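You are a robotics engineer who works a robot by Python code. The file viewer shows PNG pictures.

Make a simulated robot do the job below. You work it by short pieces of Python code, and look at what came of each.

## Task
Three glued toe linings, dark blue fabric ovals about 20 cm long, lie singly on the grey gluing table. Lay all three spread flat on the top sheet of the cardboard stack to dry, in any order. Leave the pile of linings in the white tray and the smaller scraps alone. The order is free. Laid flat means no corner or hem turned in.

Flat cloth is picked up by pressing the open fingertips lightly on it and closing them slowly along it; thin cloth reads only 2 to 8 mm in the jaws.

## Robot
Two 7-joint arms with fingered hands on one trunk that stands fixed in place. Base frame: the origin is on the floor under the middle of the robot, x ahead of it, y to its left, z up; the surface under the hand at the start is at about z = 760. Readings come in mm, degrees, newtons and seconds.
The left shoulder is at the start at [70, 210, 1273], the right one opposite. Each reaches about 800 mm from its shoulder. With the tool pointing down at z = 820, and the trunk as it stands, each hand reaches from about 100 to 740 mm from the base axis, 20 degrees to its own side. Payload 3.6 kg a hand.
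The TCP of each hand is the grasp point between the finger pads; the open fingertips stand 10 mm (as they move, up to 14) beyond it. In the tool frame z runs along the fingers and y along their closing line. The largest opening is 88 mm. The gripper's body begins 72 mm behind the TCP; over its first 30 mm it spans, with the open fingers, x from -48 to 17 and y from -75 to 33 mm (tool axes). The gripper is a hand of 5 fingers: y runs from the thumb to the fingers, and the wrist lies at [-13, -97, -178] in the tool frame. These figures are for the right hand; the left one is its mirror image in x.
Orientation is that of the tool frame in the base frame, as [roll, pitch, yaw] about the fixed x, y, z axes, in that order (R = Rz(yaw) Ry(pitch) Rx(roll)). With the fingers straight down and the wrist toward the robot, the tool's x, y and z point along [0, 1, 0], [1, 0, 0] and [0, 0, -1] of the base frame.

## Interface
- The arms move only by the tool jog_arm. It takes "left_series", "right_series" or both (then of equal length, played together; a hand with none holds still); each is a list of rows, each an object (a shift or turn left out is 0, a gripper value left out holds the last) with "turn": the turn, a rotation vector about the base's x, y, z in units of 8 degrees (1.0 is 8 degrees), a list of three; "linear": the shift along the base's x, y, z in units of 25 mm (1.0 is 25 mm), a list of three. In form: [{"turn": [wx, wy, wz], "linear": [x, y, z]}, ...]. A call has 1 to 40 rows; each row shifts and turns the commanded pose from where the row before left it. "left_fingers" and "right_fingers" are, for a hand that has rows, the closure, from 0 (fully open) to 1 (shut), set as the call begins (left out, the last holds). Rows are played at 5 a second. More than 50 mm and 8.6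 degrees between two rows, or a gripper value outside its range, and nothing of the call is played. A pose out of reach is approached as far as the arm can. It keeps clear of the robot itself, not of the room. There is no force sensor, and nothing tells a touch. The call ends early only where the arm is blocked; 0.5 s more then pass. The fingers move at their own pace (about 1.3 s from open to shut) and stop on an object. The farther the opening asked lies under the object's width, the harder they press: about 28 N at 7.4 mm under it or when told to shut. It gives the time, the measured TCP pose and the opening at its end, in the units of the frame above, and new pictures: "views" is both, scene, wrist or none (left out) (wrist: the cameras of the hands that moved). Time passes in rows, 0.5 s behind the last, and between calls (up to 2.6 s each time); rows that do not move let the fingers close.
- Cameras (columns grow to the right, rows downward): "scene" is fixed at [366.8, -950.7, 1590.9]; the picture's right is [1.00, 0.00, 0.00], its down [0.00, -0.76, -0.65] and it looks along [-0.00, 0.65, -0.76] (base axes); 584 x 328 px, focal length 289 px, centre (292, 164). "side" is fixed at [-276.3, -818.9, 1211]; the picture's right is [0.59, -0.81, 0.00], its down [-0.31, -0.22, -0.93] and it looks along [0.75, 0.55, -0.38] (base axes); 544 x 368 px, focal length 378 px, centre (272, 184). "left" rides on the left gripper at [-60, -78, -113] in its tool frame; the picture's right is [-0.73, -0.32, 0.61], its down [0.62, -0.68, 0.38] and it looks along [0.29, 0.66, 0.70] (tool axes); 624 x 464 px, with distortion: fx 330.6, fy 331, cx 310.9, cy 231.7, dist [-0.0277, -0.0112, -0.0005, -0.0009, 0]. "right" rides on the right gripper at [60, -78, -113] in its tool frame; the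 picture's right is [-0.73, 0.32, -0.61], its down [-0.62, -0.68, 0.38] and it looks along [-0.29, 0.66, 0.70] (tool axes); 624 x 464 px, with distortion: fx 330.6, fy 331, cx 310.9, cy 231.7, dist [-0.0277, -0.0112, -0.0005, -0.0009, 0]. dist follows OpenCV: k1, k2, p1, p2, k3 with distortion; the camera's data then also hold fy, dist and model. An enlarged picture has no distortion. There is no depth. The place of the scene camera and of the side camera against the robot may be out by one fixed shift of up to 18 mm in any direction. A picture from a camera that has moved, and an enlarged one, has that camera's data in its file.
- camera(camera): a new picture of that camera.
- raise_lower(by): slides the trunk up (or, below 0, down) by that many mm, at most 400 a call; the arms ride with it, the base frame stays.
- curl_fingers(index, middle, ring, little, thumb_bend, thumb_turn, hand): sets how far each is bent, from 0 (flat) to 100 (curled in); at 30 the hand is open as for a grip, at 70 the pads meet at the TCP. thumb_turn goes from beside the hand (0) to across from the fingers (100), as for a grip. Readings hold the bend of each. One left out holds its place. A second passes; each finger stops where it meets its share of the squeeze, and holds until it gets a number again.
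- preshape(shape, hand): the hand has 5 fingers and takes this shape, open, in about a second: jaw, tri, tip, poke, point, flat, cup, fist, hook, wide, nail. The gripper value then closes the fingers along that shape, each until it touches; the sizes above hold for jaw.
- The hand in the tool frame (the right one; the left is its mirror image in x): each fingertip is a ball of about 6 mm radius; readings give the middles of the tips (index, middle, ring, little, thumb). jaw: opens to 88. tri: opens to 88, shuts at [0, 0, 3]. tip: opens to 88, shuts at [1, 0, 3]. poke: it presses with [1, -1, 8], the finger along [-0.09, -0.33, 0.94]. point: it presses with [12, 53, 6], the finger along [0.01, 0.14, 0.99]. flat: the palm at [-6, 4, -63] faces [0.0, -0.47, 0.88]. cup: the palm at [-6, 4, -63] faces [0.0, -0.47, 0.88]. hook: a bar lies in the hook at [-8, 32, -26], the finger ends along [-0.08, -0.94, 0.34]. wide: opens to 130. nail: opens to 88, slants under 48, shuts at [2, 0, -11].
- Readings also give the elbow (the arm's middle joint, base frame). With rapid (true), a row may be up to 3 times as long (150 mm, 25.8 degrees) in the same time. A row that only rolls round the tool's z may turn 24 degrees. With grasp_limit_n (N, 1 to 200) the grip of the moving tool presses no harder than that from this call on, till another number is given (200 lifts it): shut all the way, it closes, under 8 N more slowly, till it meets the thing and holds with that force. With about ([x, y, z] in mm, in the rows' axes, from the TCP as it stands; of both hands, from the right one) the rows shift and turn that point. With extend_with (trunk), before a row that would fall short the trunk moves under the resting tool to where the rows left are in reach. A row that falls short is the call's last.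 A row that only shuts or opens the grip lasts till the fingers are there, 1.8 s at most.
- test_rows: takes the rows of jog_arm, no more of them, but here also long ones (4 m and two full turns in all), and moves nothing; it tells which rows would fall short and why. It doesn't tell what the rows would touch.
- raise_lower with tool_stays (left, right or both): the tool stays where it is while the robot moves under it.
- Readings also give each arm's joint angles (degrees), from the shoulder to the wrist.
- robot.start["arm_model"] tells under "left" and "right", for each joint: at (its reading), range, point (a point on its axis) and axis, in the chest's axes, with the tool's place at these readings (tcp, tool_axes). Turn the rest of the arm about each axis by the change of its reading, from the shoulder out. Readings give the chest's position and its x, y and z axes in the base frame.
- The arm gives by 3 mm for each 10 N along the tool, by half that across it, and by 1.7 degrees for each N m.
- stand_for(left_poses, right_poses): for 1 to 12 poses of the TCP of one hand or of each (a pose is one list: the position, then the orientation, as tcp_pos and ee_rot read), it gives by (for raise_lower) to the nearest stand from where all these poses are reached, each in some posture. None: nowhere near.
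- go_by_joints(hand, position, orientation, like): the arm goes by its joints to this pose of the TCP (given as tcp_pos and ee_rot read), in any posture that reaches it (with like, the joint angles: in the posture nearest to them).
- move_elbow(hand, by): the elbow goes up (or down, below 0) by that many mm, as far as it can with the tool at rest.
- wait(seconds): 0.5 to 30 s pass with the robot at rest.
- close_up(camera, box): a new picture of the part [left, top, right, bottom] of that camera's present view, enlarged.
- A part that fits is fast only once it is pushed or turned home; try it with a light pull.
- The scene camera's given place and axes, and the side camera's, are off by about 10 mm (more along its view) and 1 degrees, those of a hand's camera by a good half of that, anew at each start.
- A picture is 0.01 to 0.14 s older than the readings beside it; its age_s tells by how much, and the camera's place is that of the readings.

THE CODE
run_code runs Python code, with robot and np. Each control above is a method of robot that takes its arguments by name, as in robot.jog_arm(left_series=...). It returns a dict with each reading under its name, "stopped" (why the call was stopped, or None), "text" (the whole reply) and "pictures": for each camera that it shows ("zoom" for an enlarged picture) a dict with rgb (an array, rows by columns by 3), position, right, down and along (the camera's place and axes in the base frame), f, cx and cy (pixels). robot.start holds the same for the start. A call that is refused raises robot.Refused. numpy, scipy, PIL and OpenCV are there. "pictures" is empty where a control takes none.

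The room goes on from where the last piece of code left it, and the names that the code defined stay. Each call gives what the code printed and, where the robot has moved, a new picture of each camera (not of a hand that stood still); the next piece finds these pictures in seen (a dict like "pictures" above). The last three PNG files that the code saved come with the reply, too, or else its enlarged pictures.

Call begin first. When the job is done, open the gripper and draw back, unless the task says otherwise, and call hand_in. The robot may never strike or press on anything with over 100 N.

Request:
begin()

```text
The code runs in /workdir/runs/start0.
t: 0.0
left_tcp_pos: [568.7, -6.6, 1142.1]
left_ee_rot: [-180.0, -0.1, 90.1]
left_width: 87.6
left_shape: jaw
left_bend: [30.0, 30.0, 30.0, 30.0, 30.0, 97.0]
left_fingertips: [[-4.6, 49.3, 1.8], [8.8, 49.9, 2.4], [23.2, 50.4, -0.5], [36.3, 48.2, -15.9], [-0.1, -50.2, 1.1]]
left_joint angles: [115.1, 15.1, -113.1, 94.0, -104.7, 65.3, -95.4]
left_elbow: [348.5, 264.0, 1390.3]
right_tcp_pos: [325.7, -465.5, 1115.0]
right_ee_rot: [-180.0, 0.0, 90.1]
right_width: 87.5
right_shape: jaw
right_bend: [30.0, 30.0, 30.0, 30.0, 30.0, 97.0]
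right_fingertips: [[5.5, 49.6, 1.5], [-9.0, 49.1, 2.9], [-23.1, 50.0, -0.5], [-36.2, 48.8, -16.0], [-0.1, -49.9, 0.8]]
right_joint angles: [7.4, 146.7, -54.6, 129.0, 42.5, 10.8, 77.2]
right_elbow: [54.0, -399.3, 1516.0]
trunk travel left (down, up): [-809.0, 131.0]
chest position: [2.8, -1.4, 1272.8]
chest axes: [[1.0, 0.0, -0.0022], [0.0, 1.0, 0.0013], [0.0022, -0.0013, 1.0]]
at 0 s; pictures: scene, right, left, side
```

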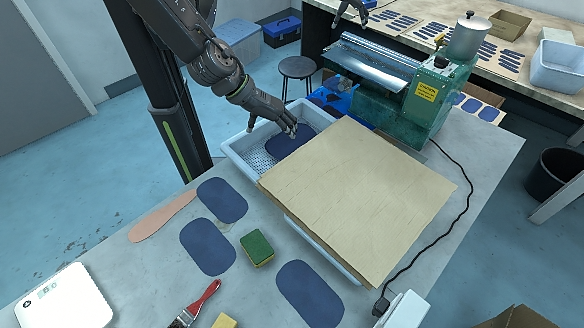

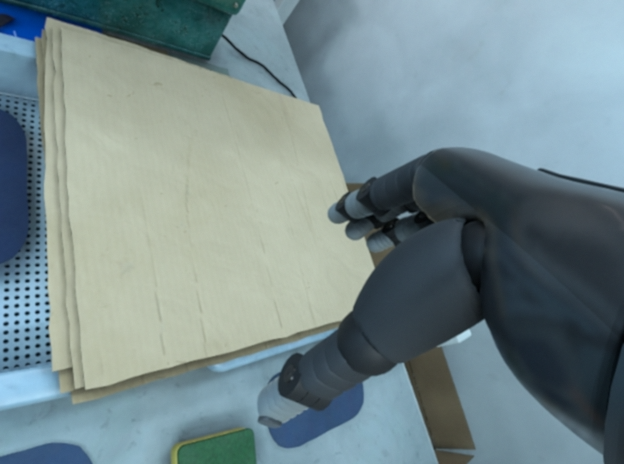

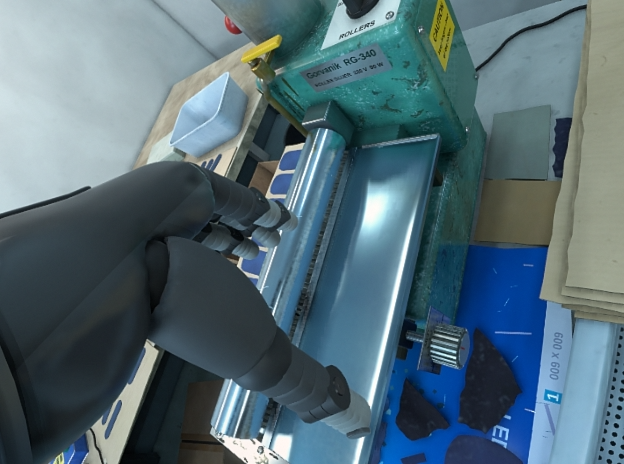

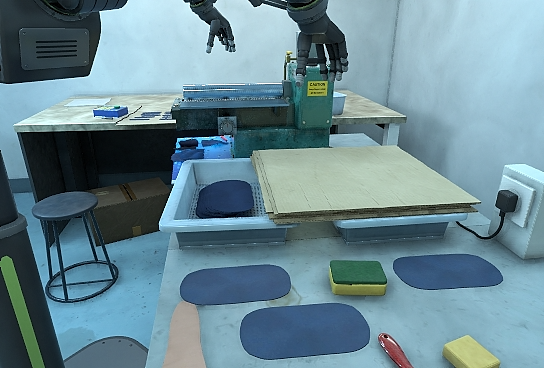

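```python
import numpy as np, cv2
from PIL import Image
S=robot.start
for k,v in S.items():
    if k not in ('pictures','text'): print(k,v)
for k,p in S['pictures'].items():
    print(k,{a:b for a,b in p.items() if a!='rgb'})
r=robot.close_up(camera='scene',box=[130,160,390,328]); z1=r['pictures']['zoom']
r=robot.close_up(camera='side',box=[150,130,544,368]); z2=r['pictures']['zoom']
r=robot.close_up(camera='scene',box=[210,80,480,300]); z3=r['pictures']['zoom']
for z in (z1,z2,z3): print(z['rgb'].shape,{a:b for a,b in z.items() if a!='rgb'})
```

```text
stopped None
t 0.0
left_tcp_pos [568.7, -6.6, 1142.1]
left_ee_rot [-180.0, -0.1, 90.1]
left_width 87.6
left_shape jaw
left_bend [30.0, 30.0, 30.0, 30.0, 30.0, 97.0]
left_fingertips [[-4.6, 49.3, 1.8], [8.8, 49.9, 2.4], [23.2, 50.4, -0.5], [36.3, 48.2, -15.9], [-0.1, -50.2, 1.1]]
left_joint angles [115.1, 15.1, -113.1, 94.0, -104.7, 65.3, -95.4]
left_elbow [348.5, 264.0, 1390.3]
right_tcp_pos [325.7, -465.5, 1115.0]
right_ee_rot [-180.0, 0.0, 90.1]
right_width 87.5
right_shape jaw
right_bend [30.0, 30.0, 30.0, 30.0, 30.0, 97.0]
right_fingertips [[5.5, 49.6, 1.5], [-9.0, 49.1, 2.9], [-23.1, 50.0, -0.5], [-36.2, 48.8, -16.0], [-0.1, -49.9, 0.8]]
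right_joint angles [7.4, 146.7, -54.6, 129.0, 42.5, 10.8, 77.2]
right_elbow [54.0, -399.3, 1516.0]
trunk travel left (down, up) [-809.0, 131.0]
chest position [2.8, -1.4, 1272.8]
chest axes [[1.0, 0.0, -0.0022], [0.0, 1.0, 0.0013], [0.0022, -0.0013, 1.0]]
arm_model {'left': {'at': [115.08, 15.13, -113.08, 94.05, -104.66, 65.31, -95.42], 'range': [[-66.0, 170.0], [-23.0, 147.0], [-147.0, 147.0], [2.0, 144.0], [-164.0, 164.0], [-81.0, 81.0], [-172.0, 172.0]], 'point': [[67.2, 144.0, 0.1], [67.2, 212.0, 0.0], [147.6, 236.0, 37.8], [346.4, 266.3, 118.7], [402.5, 187.8, 104.0], [466.2, 8.6, 48.6], [499.4, 8.6, 4.8]], 'axis': [[0.0, -1.0, 0.0013], [-0.4258, 0.0012, 0.9048], [-0.8735, -0.2615, -0.4107], [0.2991, 0.3773, -0.8764], [-0.3215, 0.9046, 0.2797], [0.7934, 0.0962, 0.601], [-0.6039, 0.0006, 0.7971]], 'slides': [False, False, False, False, False, False, False], 'tcp': [563.5, -4.1, -128.9], 'tool_axes': [[-0.001, 1.0, -0.0015], [1.0, 0.001, 0.0026], [0.0026, -0.0015, -1.0]]}, 'right': {'at': [7.4, 146.68, -54.58, 129.05, 42.46, 10.81, 77.23], 'range': [[-66.0, 170.0], [-23.0, 147.0], [-147.0, 147.0], [2.0, 144.0], [-164.0, 164.0], [-81.0, 81.0], [-172.0, 172.0]], 'point': [[67.2, -140.7, 0.5], [67.2, -208.6, 0.6], [57.2, -259.1, 76.9], [52.1, -396.6, 244.2], [113.5, -438.7, 181.0], [224.5, -475.1, 21.2], [257.8, -475.1, -22.7]], 'axis': [[0.0, -1.0, 0.0013], [-0.9914, -0.0002, -0.131], [-0.1095, -0.5482, 0.8292], [0.7662, 0.4849, 0.4217], [0.5607, -0.1839, -0.8073], [0.7772, -0.2195, 0.5898], [0.6044, -0.0009, -0.7967]], 'slides': [False, False, False, False, False, False, False], 'tcp': [322.0, -462.7, -156.4], 'tool_axes': [[-0.0007, 1.0, -0.0016], [1.0, 0.0007, 0.0032], [0.0032, -0.0016, -1.0]]}}
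scene {'position': array([ 366.8, -950.7, 1590.9]), 'right': array([1.    , 0.0022, 0.    ]), 'down': array([ 0.0017, -0.7625, -0.647 ]), 'along': array([-0.0014,  0.647 , -0.7625]), 'f': 289.0, 'cx': 292.0, 'cy': 164.0, 'age_s': 0.077}
right {'position': array([ 249.1, -404.6, 1228.5]), 'right': array([ 0.3248, -0.7269,  0.6051]), 'down': array([-0.6809, -0.6237, -0.3838]), 'along': array([ 0.6564, -0.2875, -0.6975]), 'f': 330.6, 'cx': 310.9, 'cy': 231.7, 'fy': 331.0, 'dist': array([-0.0277, -0.0112, -0.0005, -0.0009,  0.    ]), 'model': 'radial', 'age_s': 0.095}
left {'position': array([ 491.4,  -66.5, 1255.7]), 'right': array([-0.3231, -0.7251, -0.6082]), 'down': array([-0.6832,  0.6234, -0.3804]), 'along': array([ 0.6549,  0.2925, -0.6967]), 'f': 330.6, 'cx': 310.9, 'cy': 231.7, 'fy': 331.0, 'dist': array([-0.0277, -0.0112, -0.0005, -0.0009,  0.    ]), 'model': 'radial', 'age_s': 0.071}
side {'position': array([-276.3, -818.9, 1211. ]), 'right': array([ 0.5915, -0.8063,  0.    ]), 'down': array([-0.3053, -0.224 , -0.9255]), 'along': array([ 0.7462,  0.5475, -0.3787]), 'f': 377.9, 'cx': 272.0, 'cy': 184.0, 'age_s': 0.078}
(328, 584, 3) {'position': array([ 366.8, -950.7, 1590.9]), 'right': array([1.    , 0.0022, 0.    ]), 'down': array([ 0.0017, -0.7625, -0.647 ]), 'along': array([-0.0014,  0.647 , -0.7625]), 'f': 564.2, 'cx': 354.5, 'cy': 7.8, 'age_s': 0.077}
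(368, 544, 3) {'position': array([-276.3, -818.9, 1211. ]), 'right': array([ 0.5915, -0.8063,  0.    ]), 'down': array([-0.3053, -0.224 , -0.9255]), 'along': array([ 0.7462,  0.5475, -0.3787]), 'f': 521.8, 'cx': 168.4, 'cy': 113.9, 'age_s': 0.078}
(328, 584, 3) {'position': array([ 366.8, -950.7, 1590.9]), 'right': array([1.    , 0.0022, 0.    ]), 'down': array([ 0.0017, -0.7625, -0.647 ]), 'along': array([-0.0014,  0.647 , -0.7625]), 'f': 430.9, 'cx': 213.0, 'cy': 125.2, 'age_s': 0.077}
at 0 s; pictures: 002_zoom.png, 003_zoom.png, 004_zoom.png
```

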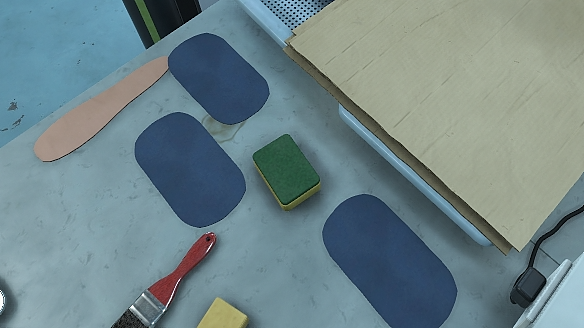

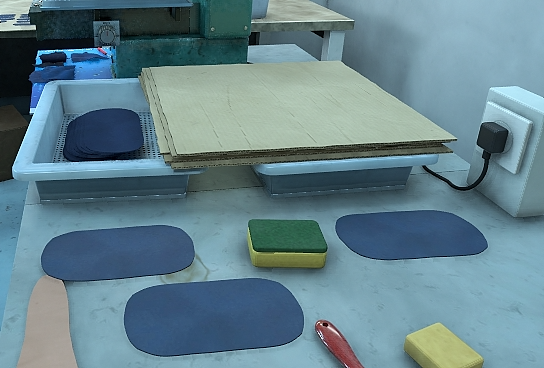

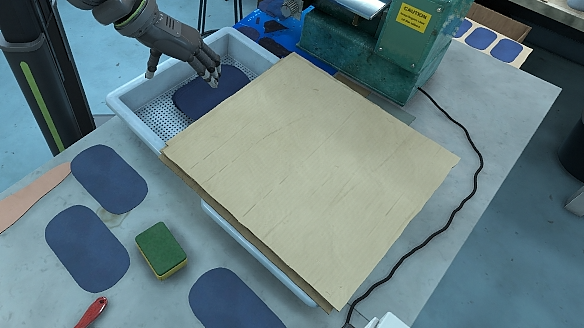

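```python
def ray(p,u,v):
    if 'dist' in p and p.get('dist') is not None:
        K=np.array([[p['f'],0,p['cx']],[0,p.get('fy',p['f']),p['cy']],[0,0,1]])
        x,y=cv2.undistortPoints(np.array([[[u,v]]],float),K,np.array(p['dist']))[0,0]
    else:
        x=(u-p['cx'])/p['f']; y=(v-p['cy'])/p['f']
    d=np.array(p['along'])+x*np.array(p['right'])+y*np.array(p['down'])
    return np.array(p['position'],float),d/np.linalg.norm(d)
def onz(p,u,v,z):
    o,d=ray(p,u,v); return o+d*(z-o[2])/d[2]
def tri(obs):
    A=np.zeros((3,3));b=np.zeros(3);R=[]
    for p,u,v in obs:
        o,d=ray(p,u,v);M=np.eye(3)-np.outer(d,d);A+=M;b+=M@o;R.append((o,M))
    X=np.linalg.solve(A,b)
    return X.round(1),[round(float(np.linalg.norm(M@(X-o))),1) for o,M in R]
def proj(p,X):
    X=np.atleast_2d(np.array(X,float))-p['position']
    c=np.stack([X@p['right'],X@p['down'],X@p['along']],1)
    x=c[:,0]/c[:,2];y=c[:,1]/c[:,2]
    if p.get('dist') is not None:
        k1,k2,p1,p2,k3=p['dist'];r2=x*x+y*y;g=1+k1*r2+k2*r2*r2+k3*r2**3
        x,y=x*g+2*p1*x*y+p2*(r2+2*x*x),y*g+p1*(r2+2*y*y)+2*p2*x*y
    return np.stack([x*p['f']+p['cx'],y*p.get('fy',p['f'])+p['cy']],1)
def ortho(p,z,x0,x1,y0,y1,s=1.0,grid=50):
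    # top view: image right = +x, image up = +y
    xs=np.arange(x0,x1,1/s);ys=np.arange(y1,y0,-1/s)
    XX,YY=np.meshgrid(xs,ys)
    P=np.stack([XX.ravel(),YY.ravel(),np.full(XX.size,z)],1)
    uv=proj(p,P)
    c=(P-p['position'])
    dep=c@p['along']; rr=np.linalg.norm(c,axis=1)
    uv[dep<0.45*rr]=-100
    im=cv2.remap(np.ascontiguousarray(p['rgb']),uv[:,0].reshape(XX.shape).astype(np.float32),uv[:,1].reshape(XX.shape).astype(np.float32),cv2.INTER_CUBIC)
    if grid:
        for x in range(int(np.ceil(x0/grid))*grid,int(x1),grid):
            for y in range(int(np.ceil(y0/grid))*grid,int(y1),grid):
                cv2.drawMarker(im,(int((x-x0)*s),int((y1-y)*s)),(255,0,0),cv2.MARKER_CROSS,5,1)
            if x%(2*grid)==0: cv2.putText(im,str(x),(int((x-x0)*s)-12,12),0,0.4,(255,255,0),1)
        for y in range(int(np.ceil(y0/grid))*grid,int(y1),grid):
            if y%(2*grid)==0: cv2.putText(im,str(y),(0,int((y1-y)*s)+4),0,0.4,(255,255,0),1)
    return im
def save(im,n): Image.fromarray(im).save(n)
P0=S['pictures']
print('corners')
print(tri([(z3,294,53),(z2,141,68),(P0['right'],61,22)]))
print(tri([(z3,461,158),(z2,341,61),(P0['right'],320,105)]))
print(tri([(z3,339,311),(z2,458,139)]))
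print(tri([(z3,166,143),(z2,172,154),(P0['right'],86,389)]))
print('sponge',tri([(z1,286,133),(z2,248,220),(P0['right'],178,446)]))
save(ortho(P0['scene'],760,-150,800,-950,-100),'a.png')
save(ortho(P0['side'],760,-150,800,-950,-100),'b.png')
save(ortho(P0['right'],760,-150,800,-950,-100),'c.png')
```

```text
corners
(array([ 567.1, -130.6,  881.7]), [13.2, 8.1, 11.5])
(array([ 864.6, -450.4,  879.9]), [13.5, 12.6, 4.7])
(array([ 565.7, -740.5,  877.3]), [7.9, 7.9])
(array([ 270.8, -420.1,  884.6]), [15.9, 12.3, 7.9])
sponge (array([ 268.7, -546. ,  813.6]), [8.0, 6.2, 6.0])
at 0 s; pictures: a.png, b.png, c.png
```

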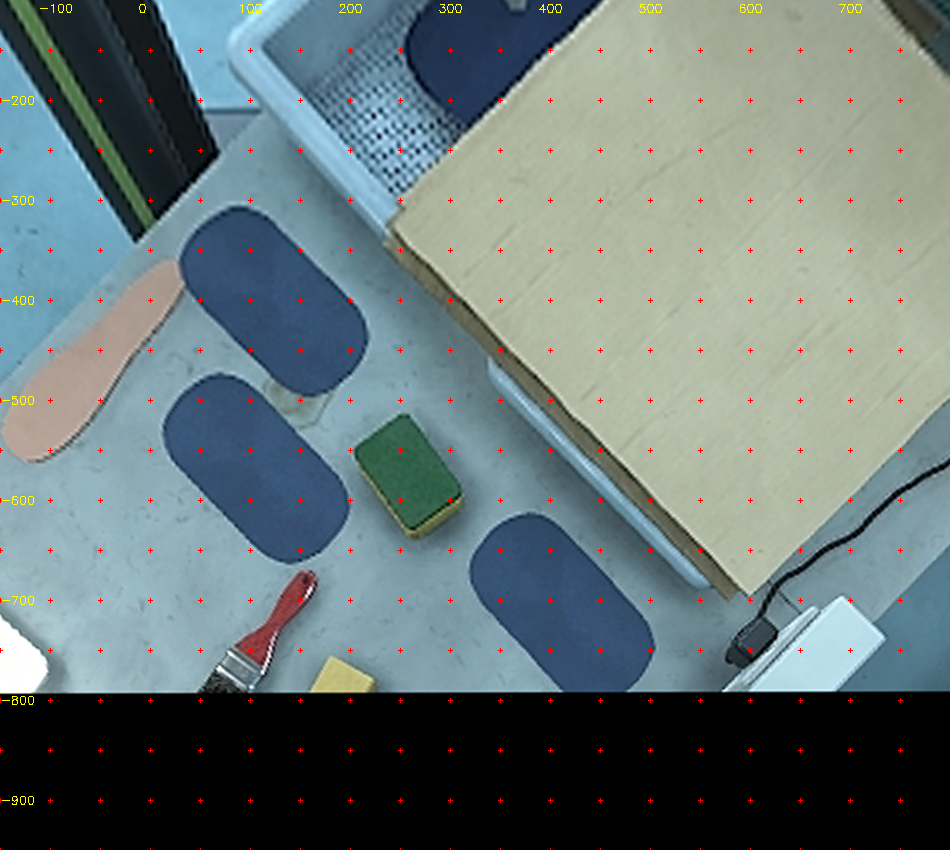

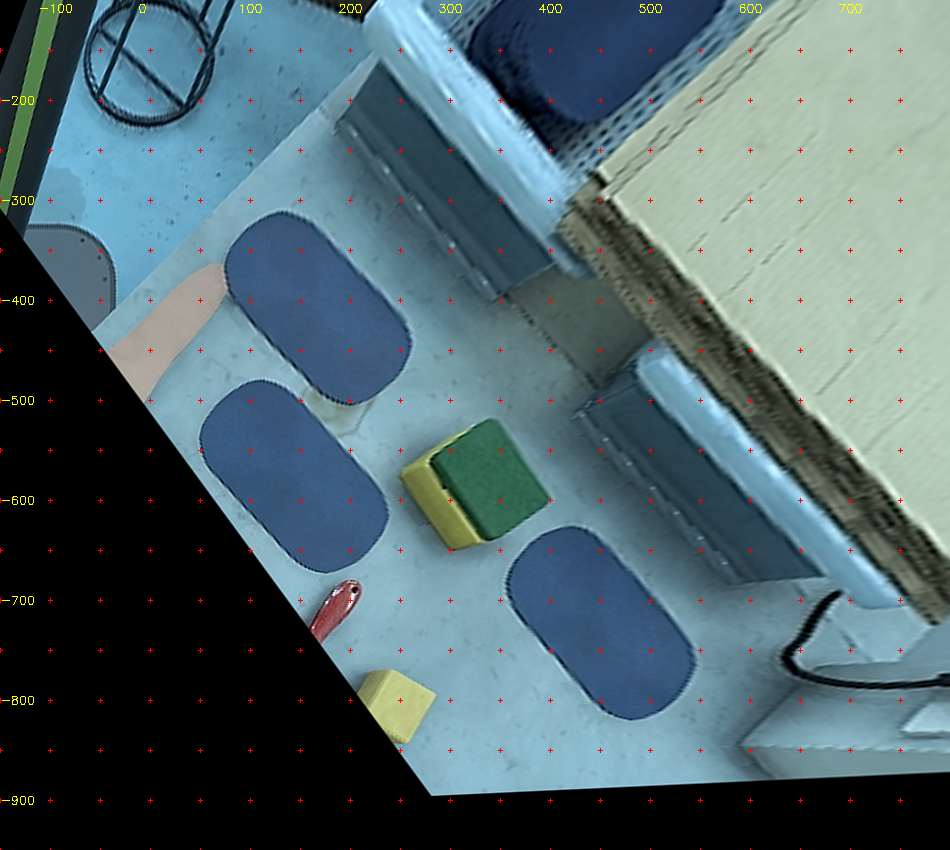

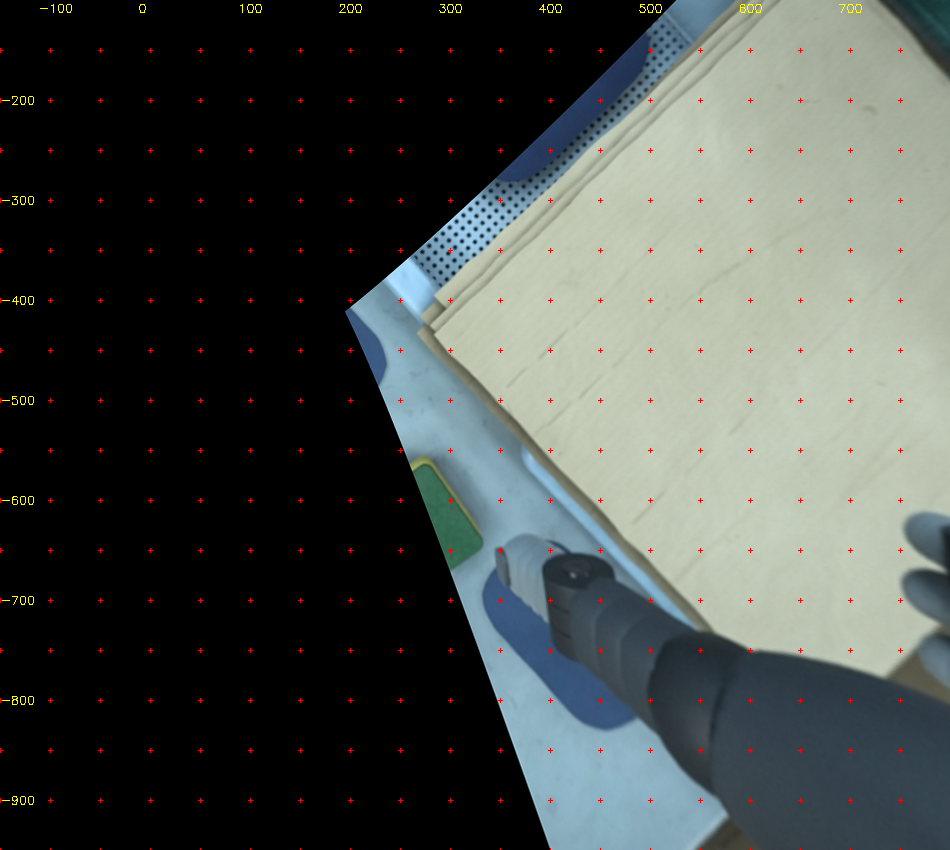

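```python
from scipy.spatial.transform import Rotation as Rot
ST={'r':S}
def Rof(rpy): return Rot.from_euler('xyz',rpy,degrees=True)
def Rdown(a,tilt=0,side=0):
    # a: heading of tool y; tilt>0: fingers point forward (toward +y tool); side: about tool y
    return Rof([180,0,90+a])*Rot.from_euler('x',-tilt,degrees=True)*Rot.from_euler('y',side,degrees=True)
def pose(h='right'):
    r=ST['r']; return np.array(r[h+'_tcp_pos'],float),Rof(r[h+'_ee_rot'])
def mkrows(p0,R0,p1,R1,step=30,ang=6):
    dp=np.array(p1,float)-p0; w=(R1*R0.inv()).as_rotvec(degrees=True)
    n=max(1,int(np.ceil(max(np.linalg.norm(dp)/step,np.linalg.norm(w)/ang))))
    return [{'linear':list(map(float,dp/n/25)),'turn':list(map(float,w/n/8))} for _ in range(n)]
def show(r,h='right'):
    print('t',r['t'],h,r[h+'_tcp_pos'],r[h+'_ee_rot'],'w',r[h+'_width'],'J',r[h+'_joint angles'],'elb',r[h+'_elbow'],'chest',r['chest position'],'stopped',r['stopped'])
def play(rows,h='right',fingers=None,views='none',quiet=False,**kw):
    for i in range(0,len(rows),40):
        a={h+'_series':rows[i:i+40]}
        if fingers is not None: a[h+'_fingers']=fingers
        if i+40>=len(rows) and views!='none': a['views']=views
        r=robot.jog_arm(**a,**kw); ST['r']=r
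        if r['stopped']: 
            print('STOPPED',r['text']); break
    if not quiet: show(r,h)
    return r
def go(p,R=None,h='right',step=30,ang=6,**kw):
    p0,R0=pose(h)
    return play(mkrows(p0,R0,p,R0 if R is None else R,step,ang),h,**kw)
def test(path,h='right'):
    p0,R0=pose(h);rows=[]
    for p,R in path:
        rows+=mkrows(p0,R0,p,R,100,20);p0=np.array(p,float);R0=R
    r=robot.test_rows(**{h+'_series':rows}); print(r['text']); return r
print(Rdown(0,20).as_matrix().round(2))
test([([330,250,1200],Rdown(0))],'left')
test([([200,-450,1050],Rdown(-48)),([100,-400,1000],Rdown(-48))])
for nm,p,a in [('A',[135,-410,770],-48),('A',[135,-410,770],42),('B',[120,-580,770],-48),('B',[120,-580,770],42),('C',[425,-730,770],-48),('C',[425,-730,770],42),('C',[380,-680,770],-48),('card',[568,-436,890],-45),('card',[568,-436,890],45),('card',[660,-340,890],-45),('card',[660,-530,890],-45)]:
    print(nm,p,a,robot.stand_for(right_poses=[p+[180,0,90+a]])['text'])
```

```text
[[ 0.    0.94  0.34]
 [ 1.   -0.   -0.  ]
 [-0.    0.34 -0.94]]
left hand would fall short: row 4 (row 4: joint 4 at its end (1 is at the shoulder); short by 88.0 mm and 0.0 degrees; the last pose is in reach with the trunk moved by -100.0 mm; with extend_with the robot looks for a place from which the rows are in reach)
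left fingertips at the last pose, as now bent (base frame): [[377.0, 246.0, 1198.0], [378.0, 260.0, 1197.0], [378.0, 274.0, 1200.0], [376.0, 287.0, 1216.0], [278.0, 251.0, 1200.0]]
right hand would fall short: row 2, 3, 4, 5 (row 2: joint 4 at its end (1 is at the shoulder); short by 23.0 mm and 8.0 degrees; the last pose is in reach with the trunk moved by -300.0 mm; with extend_with the robot looks for a place from which the rows are in reach)
right fingertips at the last pose, as now bent (base frame): [[136.0, -432.0, 998.0], [127.0, -442.0, 997.0], [116.0, -451.0, 1000.0], [105.0, -459.0, 1016.0], [66.0, -362.0, 999.0]]
A [135, -410, 770] -48 by: 0.0
A [135, -410, 770] 42 by: 0.0
B [120, -580, 770] -48 by: 0.0
B [120, -580, 770] 42 by: -200.0
C [425, -730, 770] -48 by: -300.0
C [425, -730, 770] 42 by: None
C [380, -680, 770] -48 by: -300.0
card [568, -436, 890] -45 by: -100.0
card [568, -436, 890] 45 by: -200.0
card [660, -340, 890] -45 by: -200.0
card [660, -530, 890] -45 by: None
at 0 s; pictures: scene, side
```

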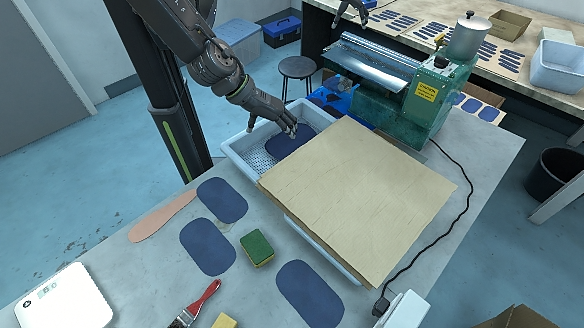

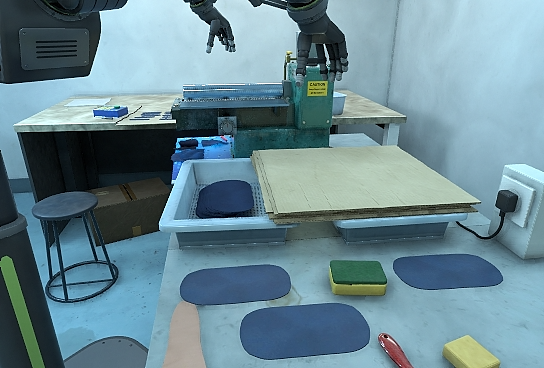

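```python
test([([480,330,1280],Rdown(0))],'left')
test([([250,-560,1030],Rdown(-45))])
save(ortho(P0['scene'],760,-300,1200,-800,900,s=0.55,grid=100),'a.png')
```

```text
every row is in reach
left fingertips at the last pose, as now bent (base frame): [[527.0, 326.0, 1278.0], [528.0, 340.0, 1277.0], [528.0, 354.0, 1280.0], [526.0, 367.0, 1296.0], [428.0, 331.0, 1280.0]]
every row is in reach
right fingertips at the last pose, as now bent (base frame): [[288.0, -590.0, 1028.0], [279.0, -601.0, 1027.0], [269.0, -611.0, 1030.0], [258.0, -618.0, 1046.0], [215.0, -524.0, 1029.0]]
at 0 s; pictures: scene, side, a.png
```

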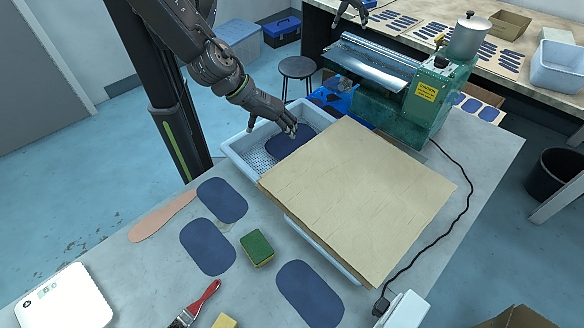

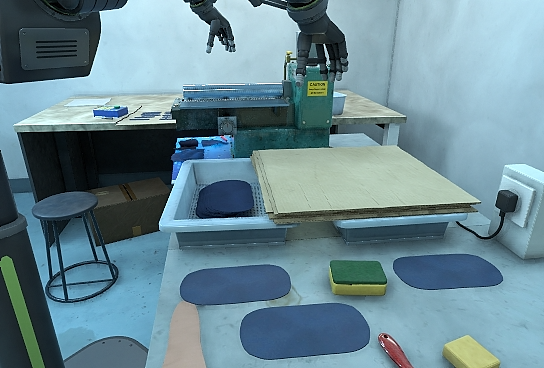

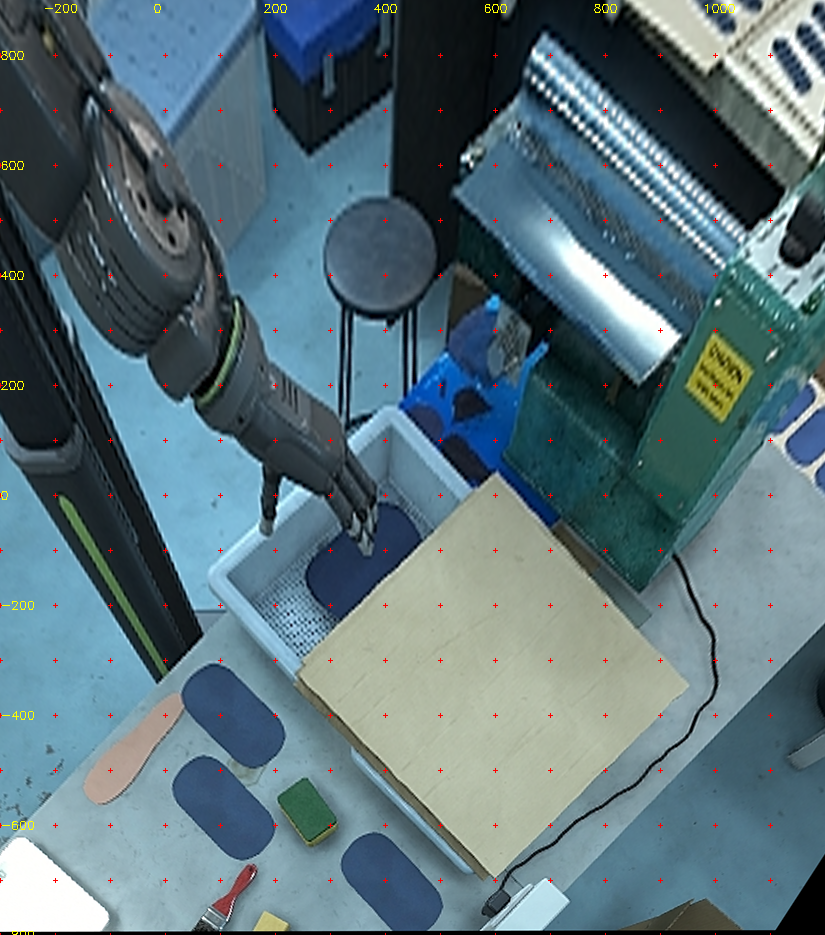

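```python
test([([560,50,1250],Rdown(0)),([480,330,1300],Rdown(10,15)),([350,560,1300],Rdown(40,25))],'left')
go([560,50,1250],Rdown(0),'left'); go([480,330,1300],Rdown(10,15),'left'); go([350,560,1300],Rdown(40,25),'left')
V=[]
r=go([250,-560,1030],Rdown(-45),views='wrist'); V.append(r['pictures']['right'])
```

```text
left hand would fall short: row 6, 7, 8 (row 6: joint 1, 6 at its end (1 is at the shoulder); short by 34.0 mm and 4.0 degrees; another posture of the arm reaches the last pose; with extend_with the robot looks for a place from which the rows are in reach)
left fingertips at the last pose, as now bent (base frame): [[386.0, 586.0, 1319.0], [378.0, 597.0, 1319.0], [368.0, 607.0, 1322.0], [353.0, 612.0, 1335.0], [314.0, 532.0, 1279.0]]
t 2.4 left [559.5, 49.9, 1251.4] [-180.0, -0.1, 90.1] w 87.6 J [127.4, 24.7, -110.4, 95.9, -91.8, 69.9, -108.5] elb [307.1, 313.7, 1443.5] chest [2.6, -1.0, 1272.3] stopped None
t 5.8 left [479.7, 330.3, 1301.2] [165.1, -0.1, 99.9] w 87.6 J [146.3, 76.8, -115.9, 122.6, -106.3, 77.3, -125.1] elb [134.9, 503.4, 1348.3] chest [2.2, 0.3, 1273.1] stopped None
t 6.9 left [455.4, 377.1, 1301.7] [162.9, -0.1, 105.4] w 87.6 J [166.2, 84.6, -133.1, 125.5, -109.6, 81.0, -127.0] elb [104.7, 514.8, 1317.9] chest [2.2, 0.3, 1275.7] stopped None
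t 9.1 right [248.7, -560.2, 1031.8] [179.9, 0.1, 45.0] w 87.5 J [39.3, 130.0, -82.5, 128.5, 37.7, -29.1, 91.7] elb [-36.2, -465.0, 1412.9] chest [1.6, 0.5, 1275.8] stopped None
at 9 s; pictures: scene, right, left, side
```

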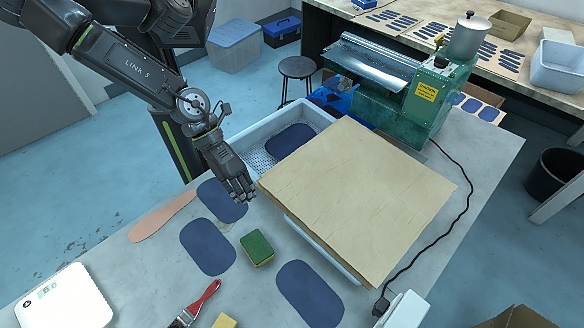

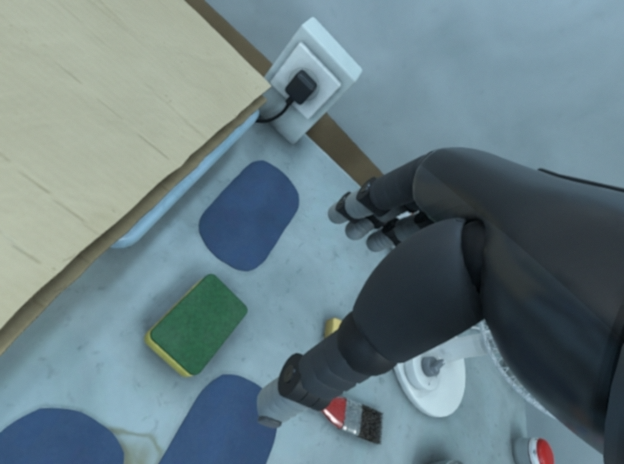

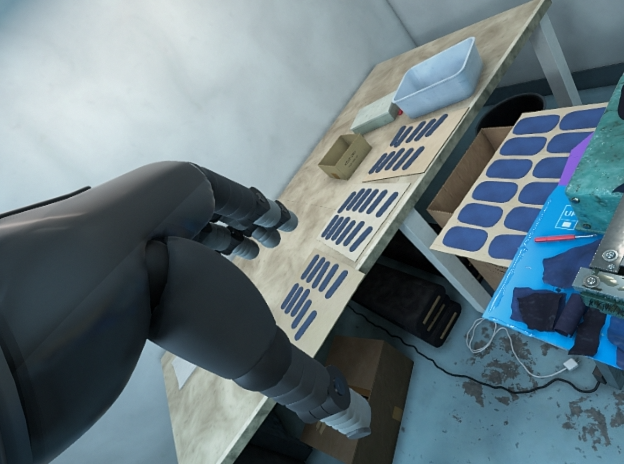

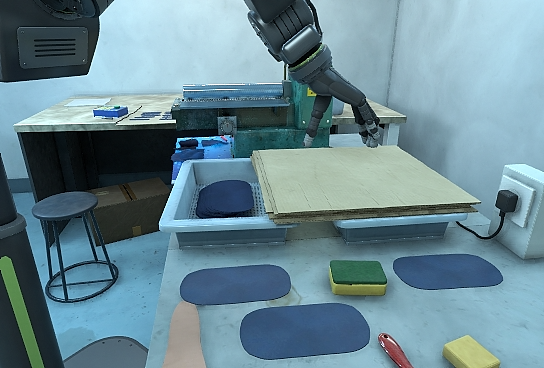

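```python
path=[([120,-600,1000],Rdown(-90)),([60,-480,950],Rdown(-45,-15)),([100,-560,960],Rdown(0,-10))]
test(path)
r=go(*path[0],views='wrist'); V.append(r['pictures']['right']); save(V[-1]['rgb'],'v1.png')
```

```text
every row is in reach
right fingertips at the last pose, as now bent (base frame): [[146.0, -555.0, 949.0], [147.0, -569.0, 947.0], [148.0, -583.0, 950.0], [148.0, -596.0, 966.0], [49.0, -560.0, 967.0]]
t 11.3 right [118.7, -600.3, 1001.7] [-179.9, 0.0, -0.2] w 87.5 J [50.6, 134.7, -100.8, 128.9, 36.9, -49.9, 119.2] elb [-87.1, -449.9, 1395.4] chest [1.2, 0.5, 1275.8] stopped None
at 11 s; pictures: scene, right, side, v1.png
```

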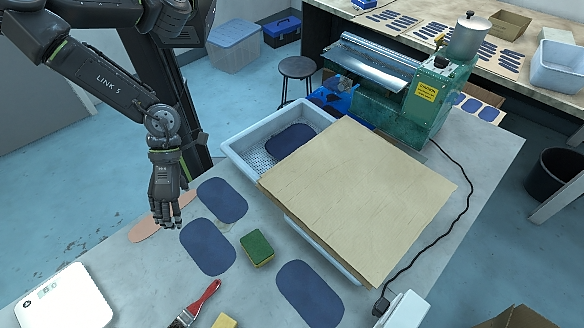

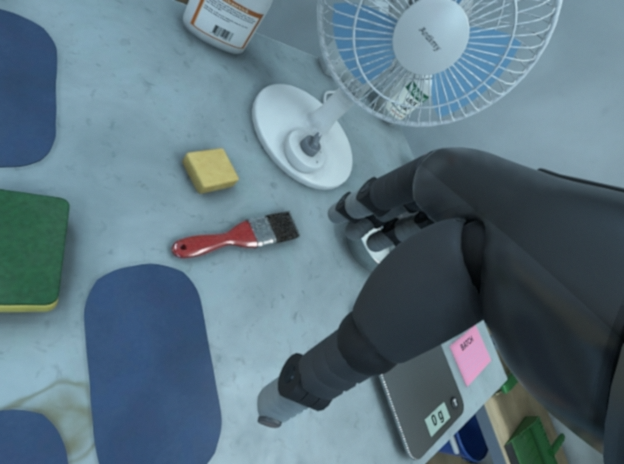

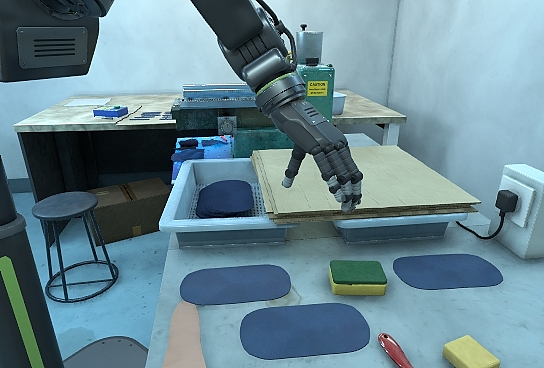

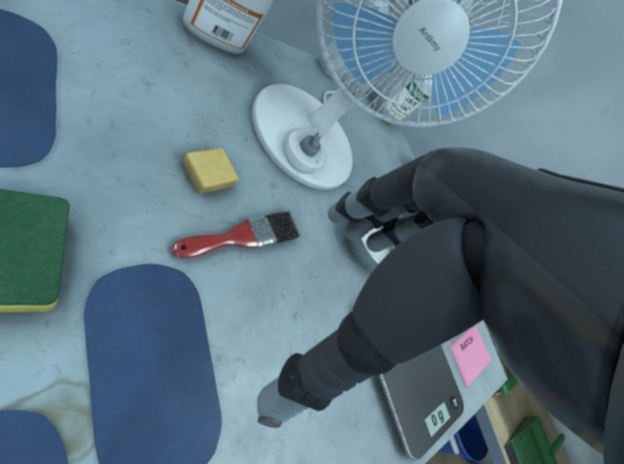

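```python
r=go(*path[1],views='wrist'); V.append(r['pictures']['right']); save(V[-1]['rgb'],'v2.png')
r=go(*path[2],views='wrist'); V.append(r['pictures']['right']); save(V[-1]['rgb'],'v3.png')
ims=[ortho(v,760,-50,550,-850,-250,s=0.9) for v in V]
save(np.vstack([np.hstack(ims[:2]),np.hstack(ims[2:])]),'o.png')
```

```text
t 13.5 right [60.0, -479.2, 946.1] [-165.2, -0.1, 45.0] w 87.5 J [48.9, 140.0, -122.1, 134.9, 10.1, -18.3, 97.3] elb [-104.4, -428.0, 1409.5] chest [0.0, -0.2, 1276.0] stopped None
t 15.8 right [99.9, -559.2, 961.2] [-169.5, -0.3, 90.0] w 87.5 J [43.1, 131.8, -110.5, 111.8, -3.1, 18.2, 79.5] elb [-66.8, -457.9, 1402.1] chest [0.2, -0.6, 1276.0] stopped None
at 16 s; pictures: scene, right, side, v2.png, v3.png, o.png
```

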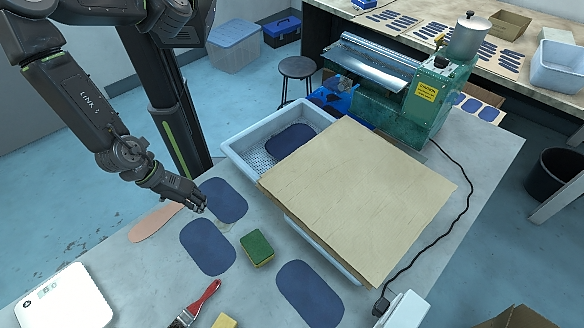

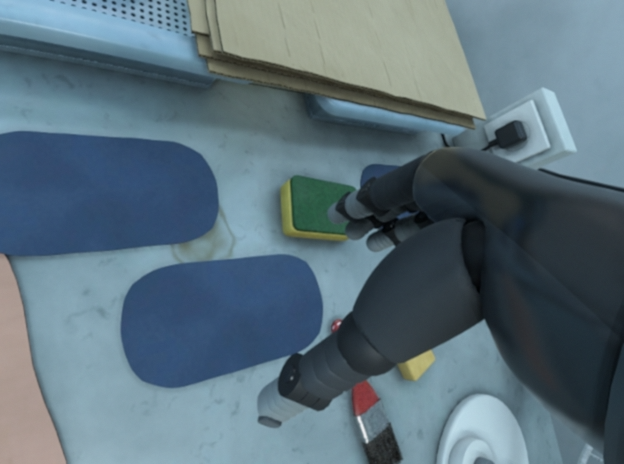

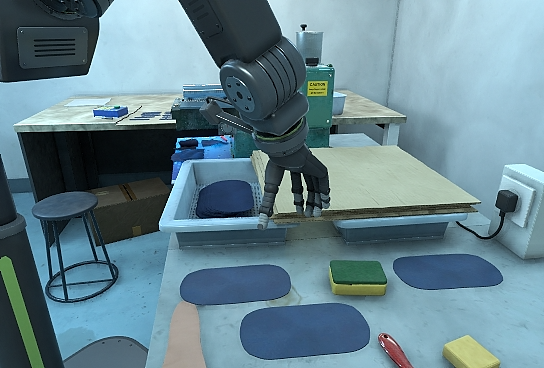

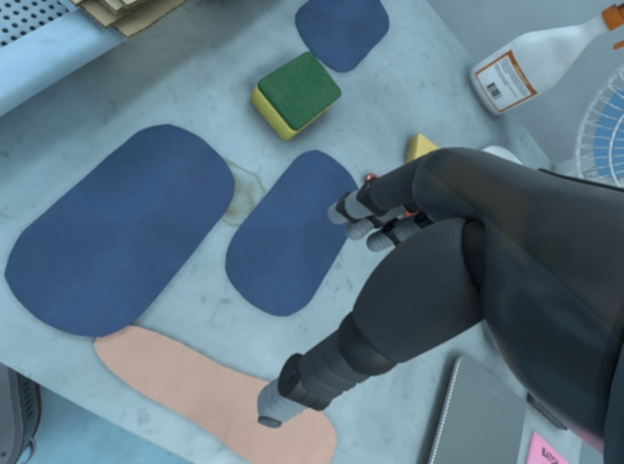

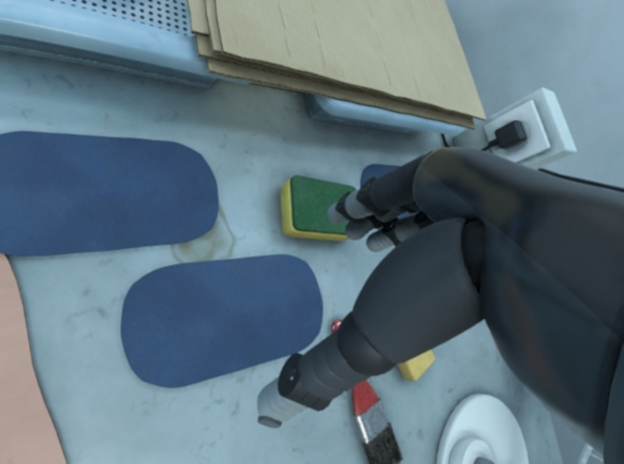

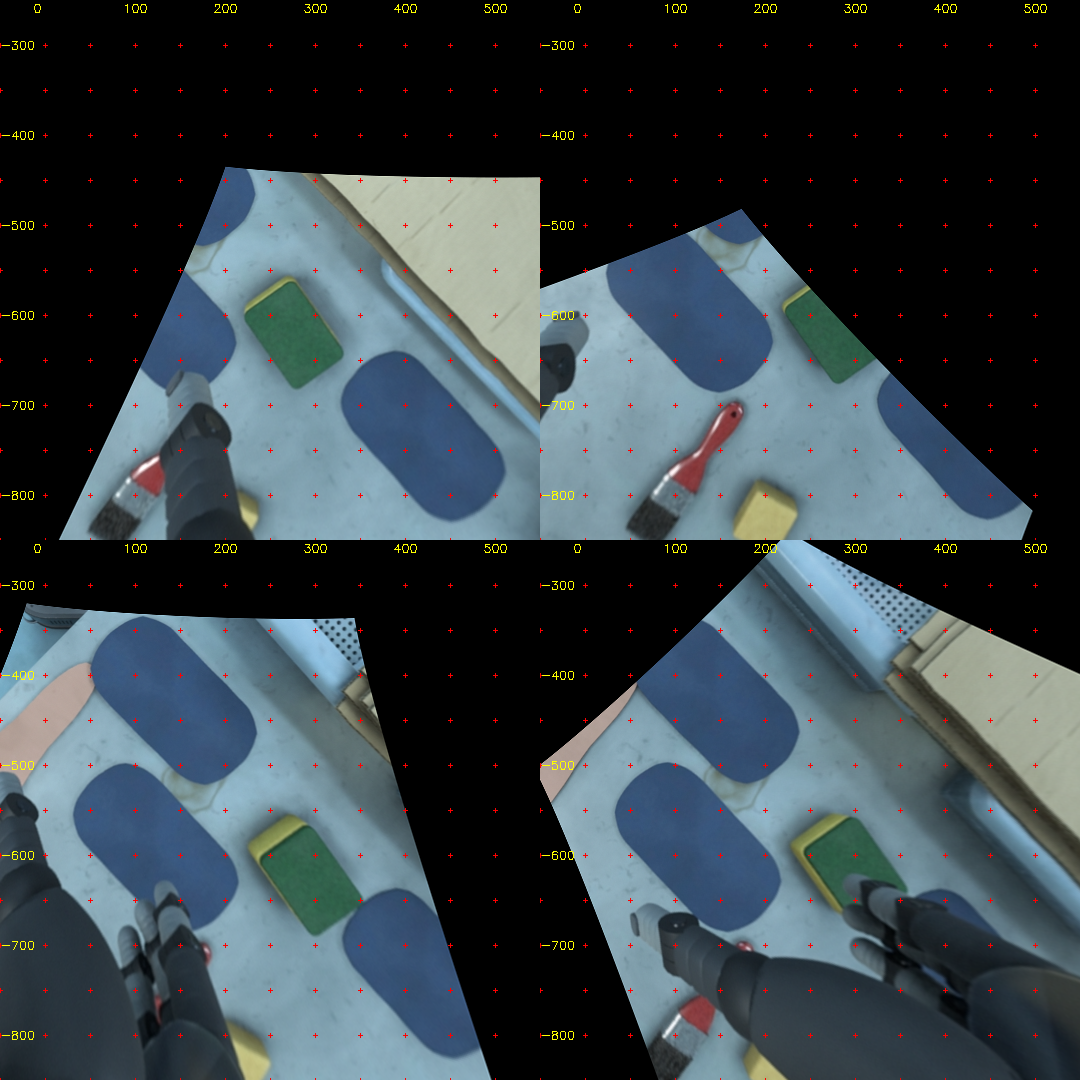

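```python
def blobs(p,z,x0,x1,y0,y1,minA=3000,pr=True):
    im=ortho(p,z,x0,x1,y0,y1,1.0,0).astype(float)
    im=cv2.GaussianBlur(im,(0,0),1)
    m=((im[...,2]>1.22*im[...,1])&(im[...,2]>1.45*im[...,0])&(im[...,1]<115)&(im[...,2]>50)).astype(np.uint8)
    m=cv2.morphologyEx(m,cv2.MORPH_OPEN,np.ones((5,5),np.uint8))
    out=[]
    for c in cv2.findContours(m,cv2.RETR_EXTERNAL,cv2.CHAIN_APPROX_NONE)[0]:
        A=cv2.contourArea(c)
        if A<minA: continue
        M=cv2.moments(c);cx=M['m10']/A if M['m00']==0 else M['m10']/M['m00'];cy=M['m01']/M['m00']
        th=-0.5*np.degrees(np.arctan2(2*M['mu11'],M['mu20']-M['mu02']))
        pts=np.stack([x0+c[:,0,0],y1-c[:,0,1]],1).astype(float)
        e=np.array([np.cos(np.radians(th)),np.sin(np.radians(th))]);f=np.array([-e[1],e[0]])
        d=dict(c=np.array([x0+cx,y1-cy]),th=th,A=A,L=np.ptp(pts@e),W=np.ptp(pts@f),pts=pts)
        out.append(d)
        if pr: print('  c',d['c'].round(1),'th %.1f A %.0f L %.0f W %.0f'%(th,A,d['L'],d['W']))
    return out
BL={}
for n,p in [('v0',V[0]),('v2',V[2]),('v3',V[3]),('scene',P0['scene']),('side',P0['side'])]:
    print(n); BL[n]=blobs(p,761,-50,600,-880,-280)
def crop(p,u,v,h=30,s=8):
    im=cv2.getRectSubPix(np.ascontiguousarray(p['rgb']),(2*h+1,2*h+1),(float(u),float(v)))
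    im=cv2.resize(im,None,fx=s,fy=s,interpolation=cv2.INTER_CUBIC)
    cv2.drawMarker(im,(im.shape[1]//2,im.shape[0]//2),(255,0,0),cv2.MARKER_CROSS,14,1)
    return im
o1=[(P0['right'],86,389),(V[3],216,54)];o2=[(V[0],271,85),(V[3],485,118)]
print(tri(o1),tri(o2))
save(np.hstack([crop(*o,h=20,s=6) for o in o1+o2]),'c.png')
```

```text
v0
  c [ 419.  -733.5] th -47.9 A 20022 L 206 W 108
  c [ 160.6 -623.8] th 67.0 A 7652 L 126 W 89
  c [ 203.  -478.2] th 62.6 A 3098 L 99 W 45
v2
  c [ 406.1 -725.9] th -58.9 A 15984 L 205 W 110
  c [ 120.7 -584.8] th -41.0 A 18218 L 204 W 115
  c [ 142.1 -427.7] th -45.5 A 19876 L 204 W 108
v3
  c [ 124.3 -590.6] th -46.8 A 20118 L 206 W 110
  c [ 151.4 -434. ] th -45.1 A 17874 L 178 W 109
scene
  c [ 410.6 -706.8] th -45.8 A 20214 L 209 W 112
  c [ 105.9 -568.7] th -46.1 A 20497 L 209 W 109
  c [ 124.1 -401.2] th -45.2 A 20710 L 210 W 110
side
  c [ 448.6 -723.1] th -47.9 A 21666 L 213 W 115
  c [ 142.1 -576.9] th -47.0 A 21349 L 210 W 113
  c [ 165.5 -408.7] th -46.7 A 21267 L 210 W 114
(array([ 276.3, -426.4,  847.6]), [3.2, 3.2]) (array([ 566. , -739.5,  863.9]), [1.7, 1.7])
at 16 s; pictures: c.png
```

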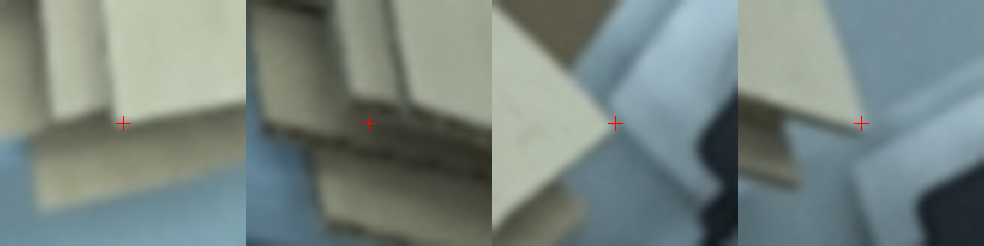

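```python
o1=[(P0['right'],85,388.8),(V[3],223.2,53)];o2=[(V[0],270.5,85.3),(V[3],485,119)]
print(tri(o1),tri(o2))
save(np.vstack([np.hstack([crop(*o,h=20,s=6) for o in [(z3,294,53),(z3,461,158),(z3,339,311),(z3,166,143)]]),
np.hstack([crop(*o,h=20,s=6) for o in [(z2,141,68),(z2,341,61),(z2,458,139),(z2,172,154)]]),
np.hstack([crop(*o,h=20,s=6) for o in [(P0['right'],61,22),(P0['right'],320,105),(P0['right'],85,389),(P0['left'],561,290)]])]),'c.png')
```

```text
(array([ 277. , -428.2,  852.4]), [0.1, 0.1]) (array([ 568.5, -741.7,  861.5]), [1.1, 1.1])
at 16 s; pictures: c.png
```

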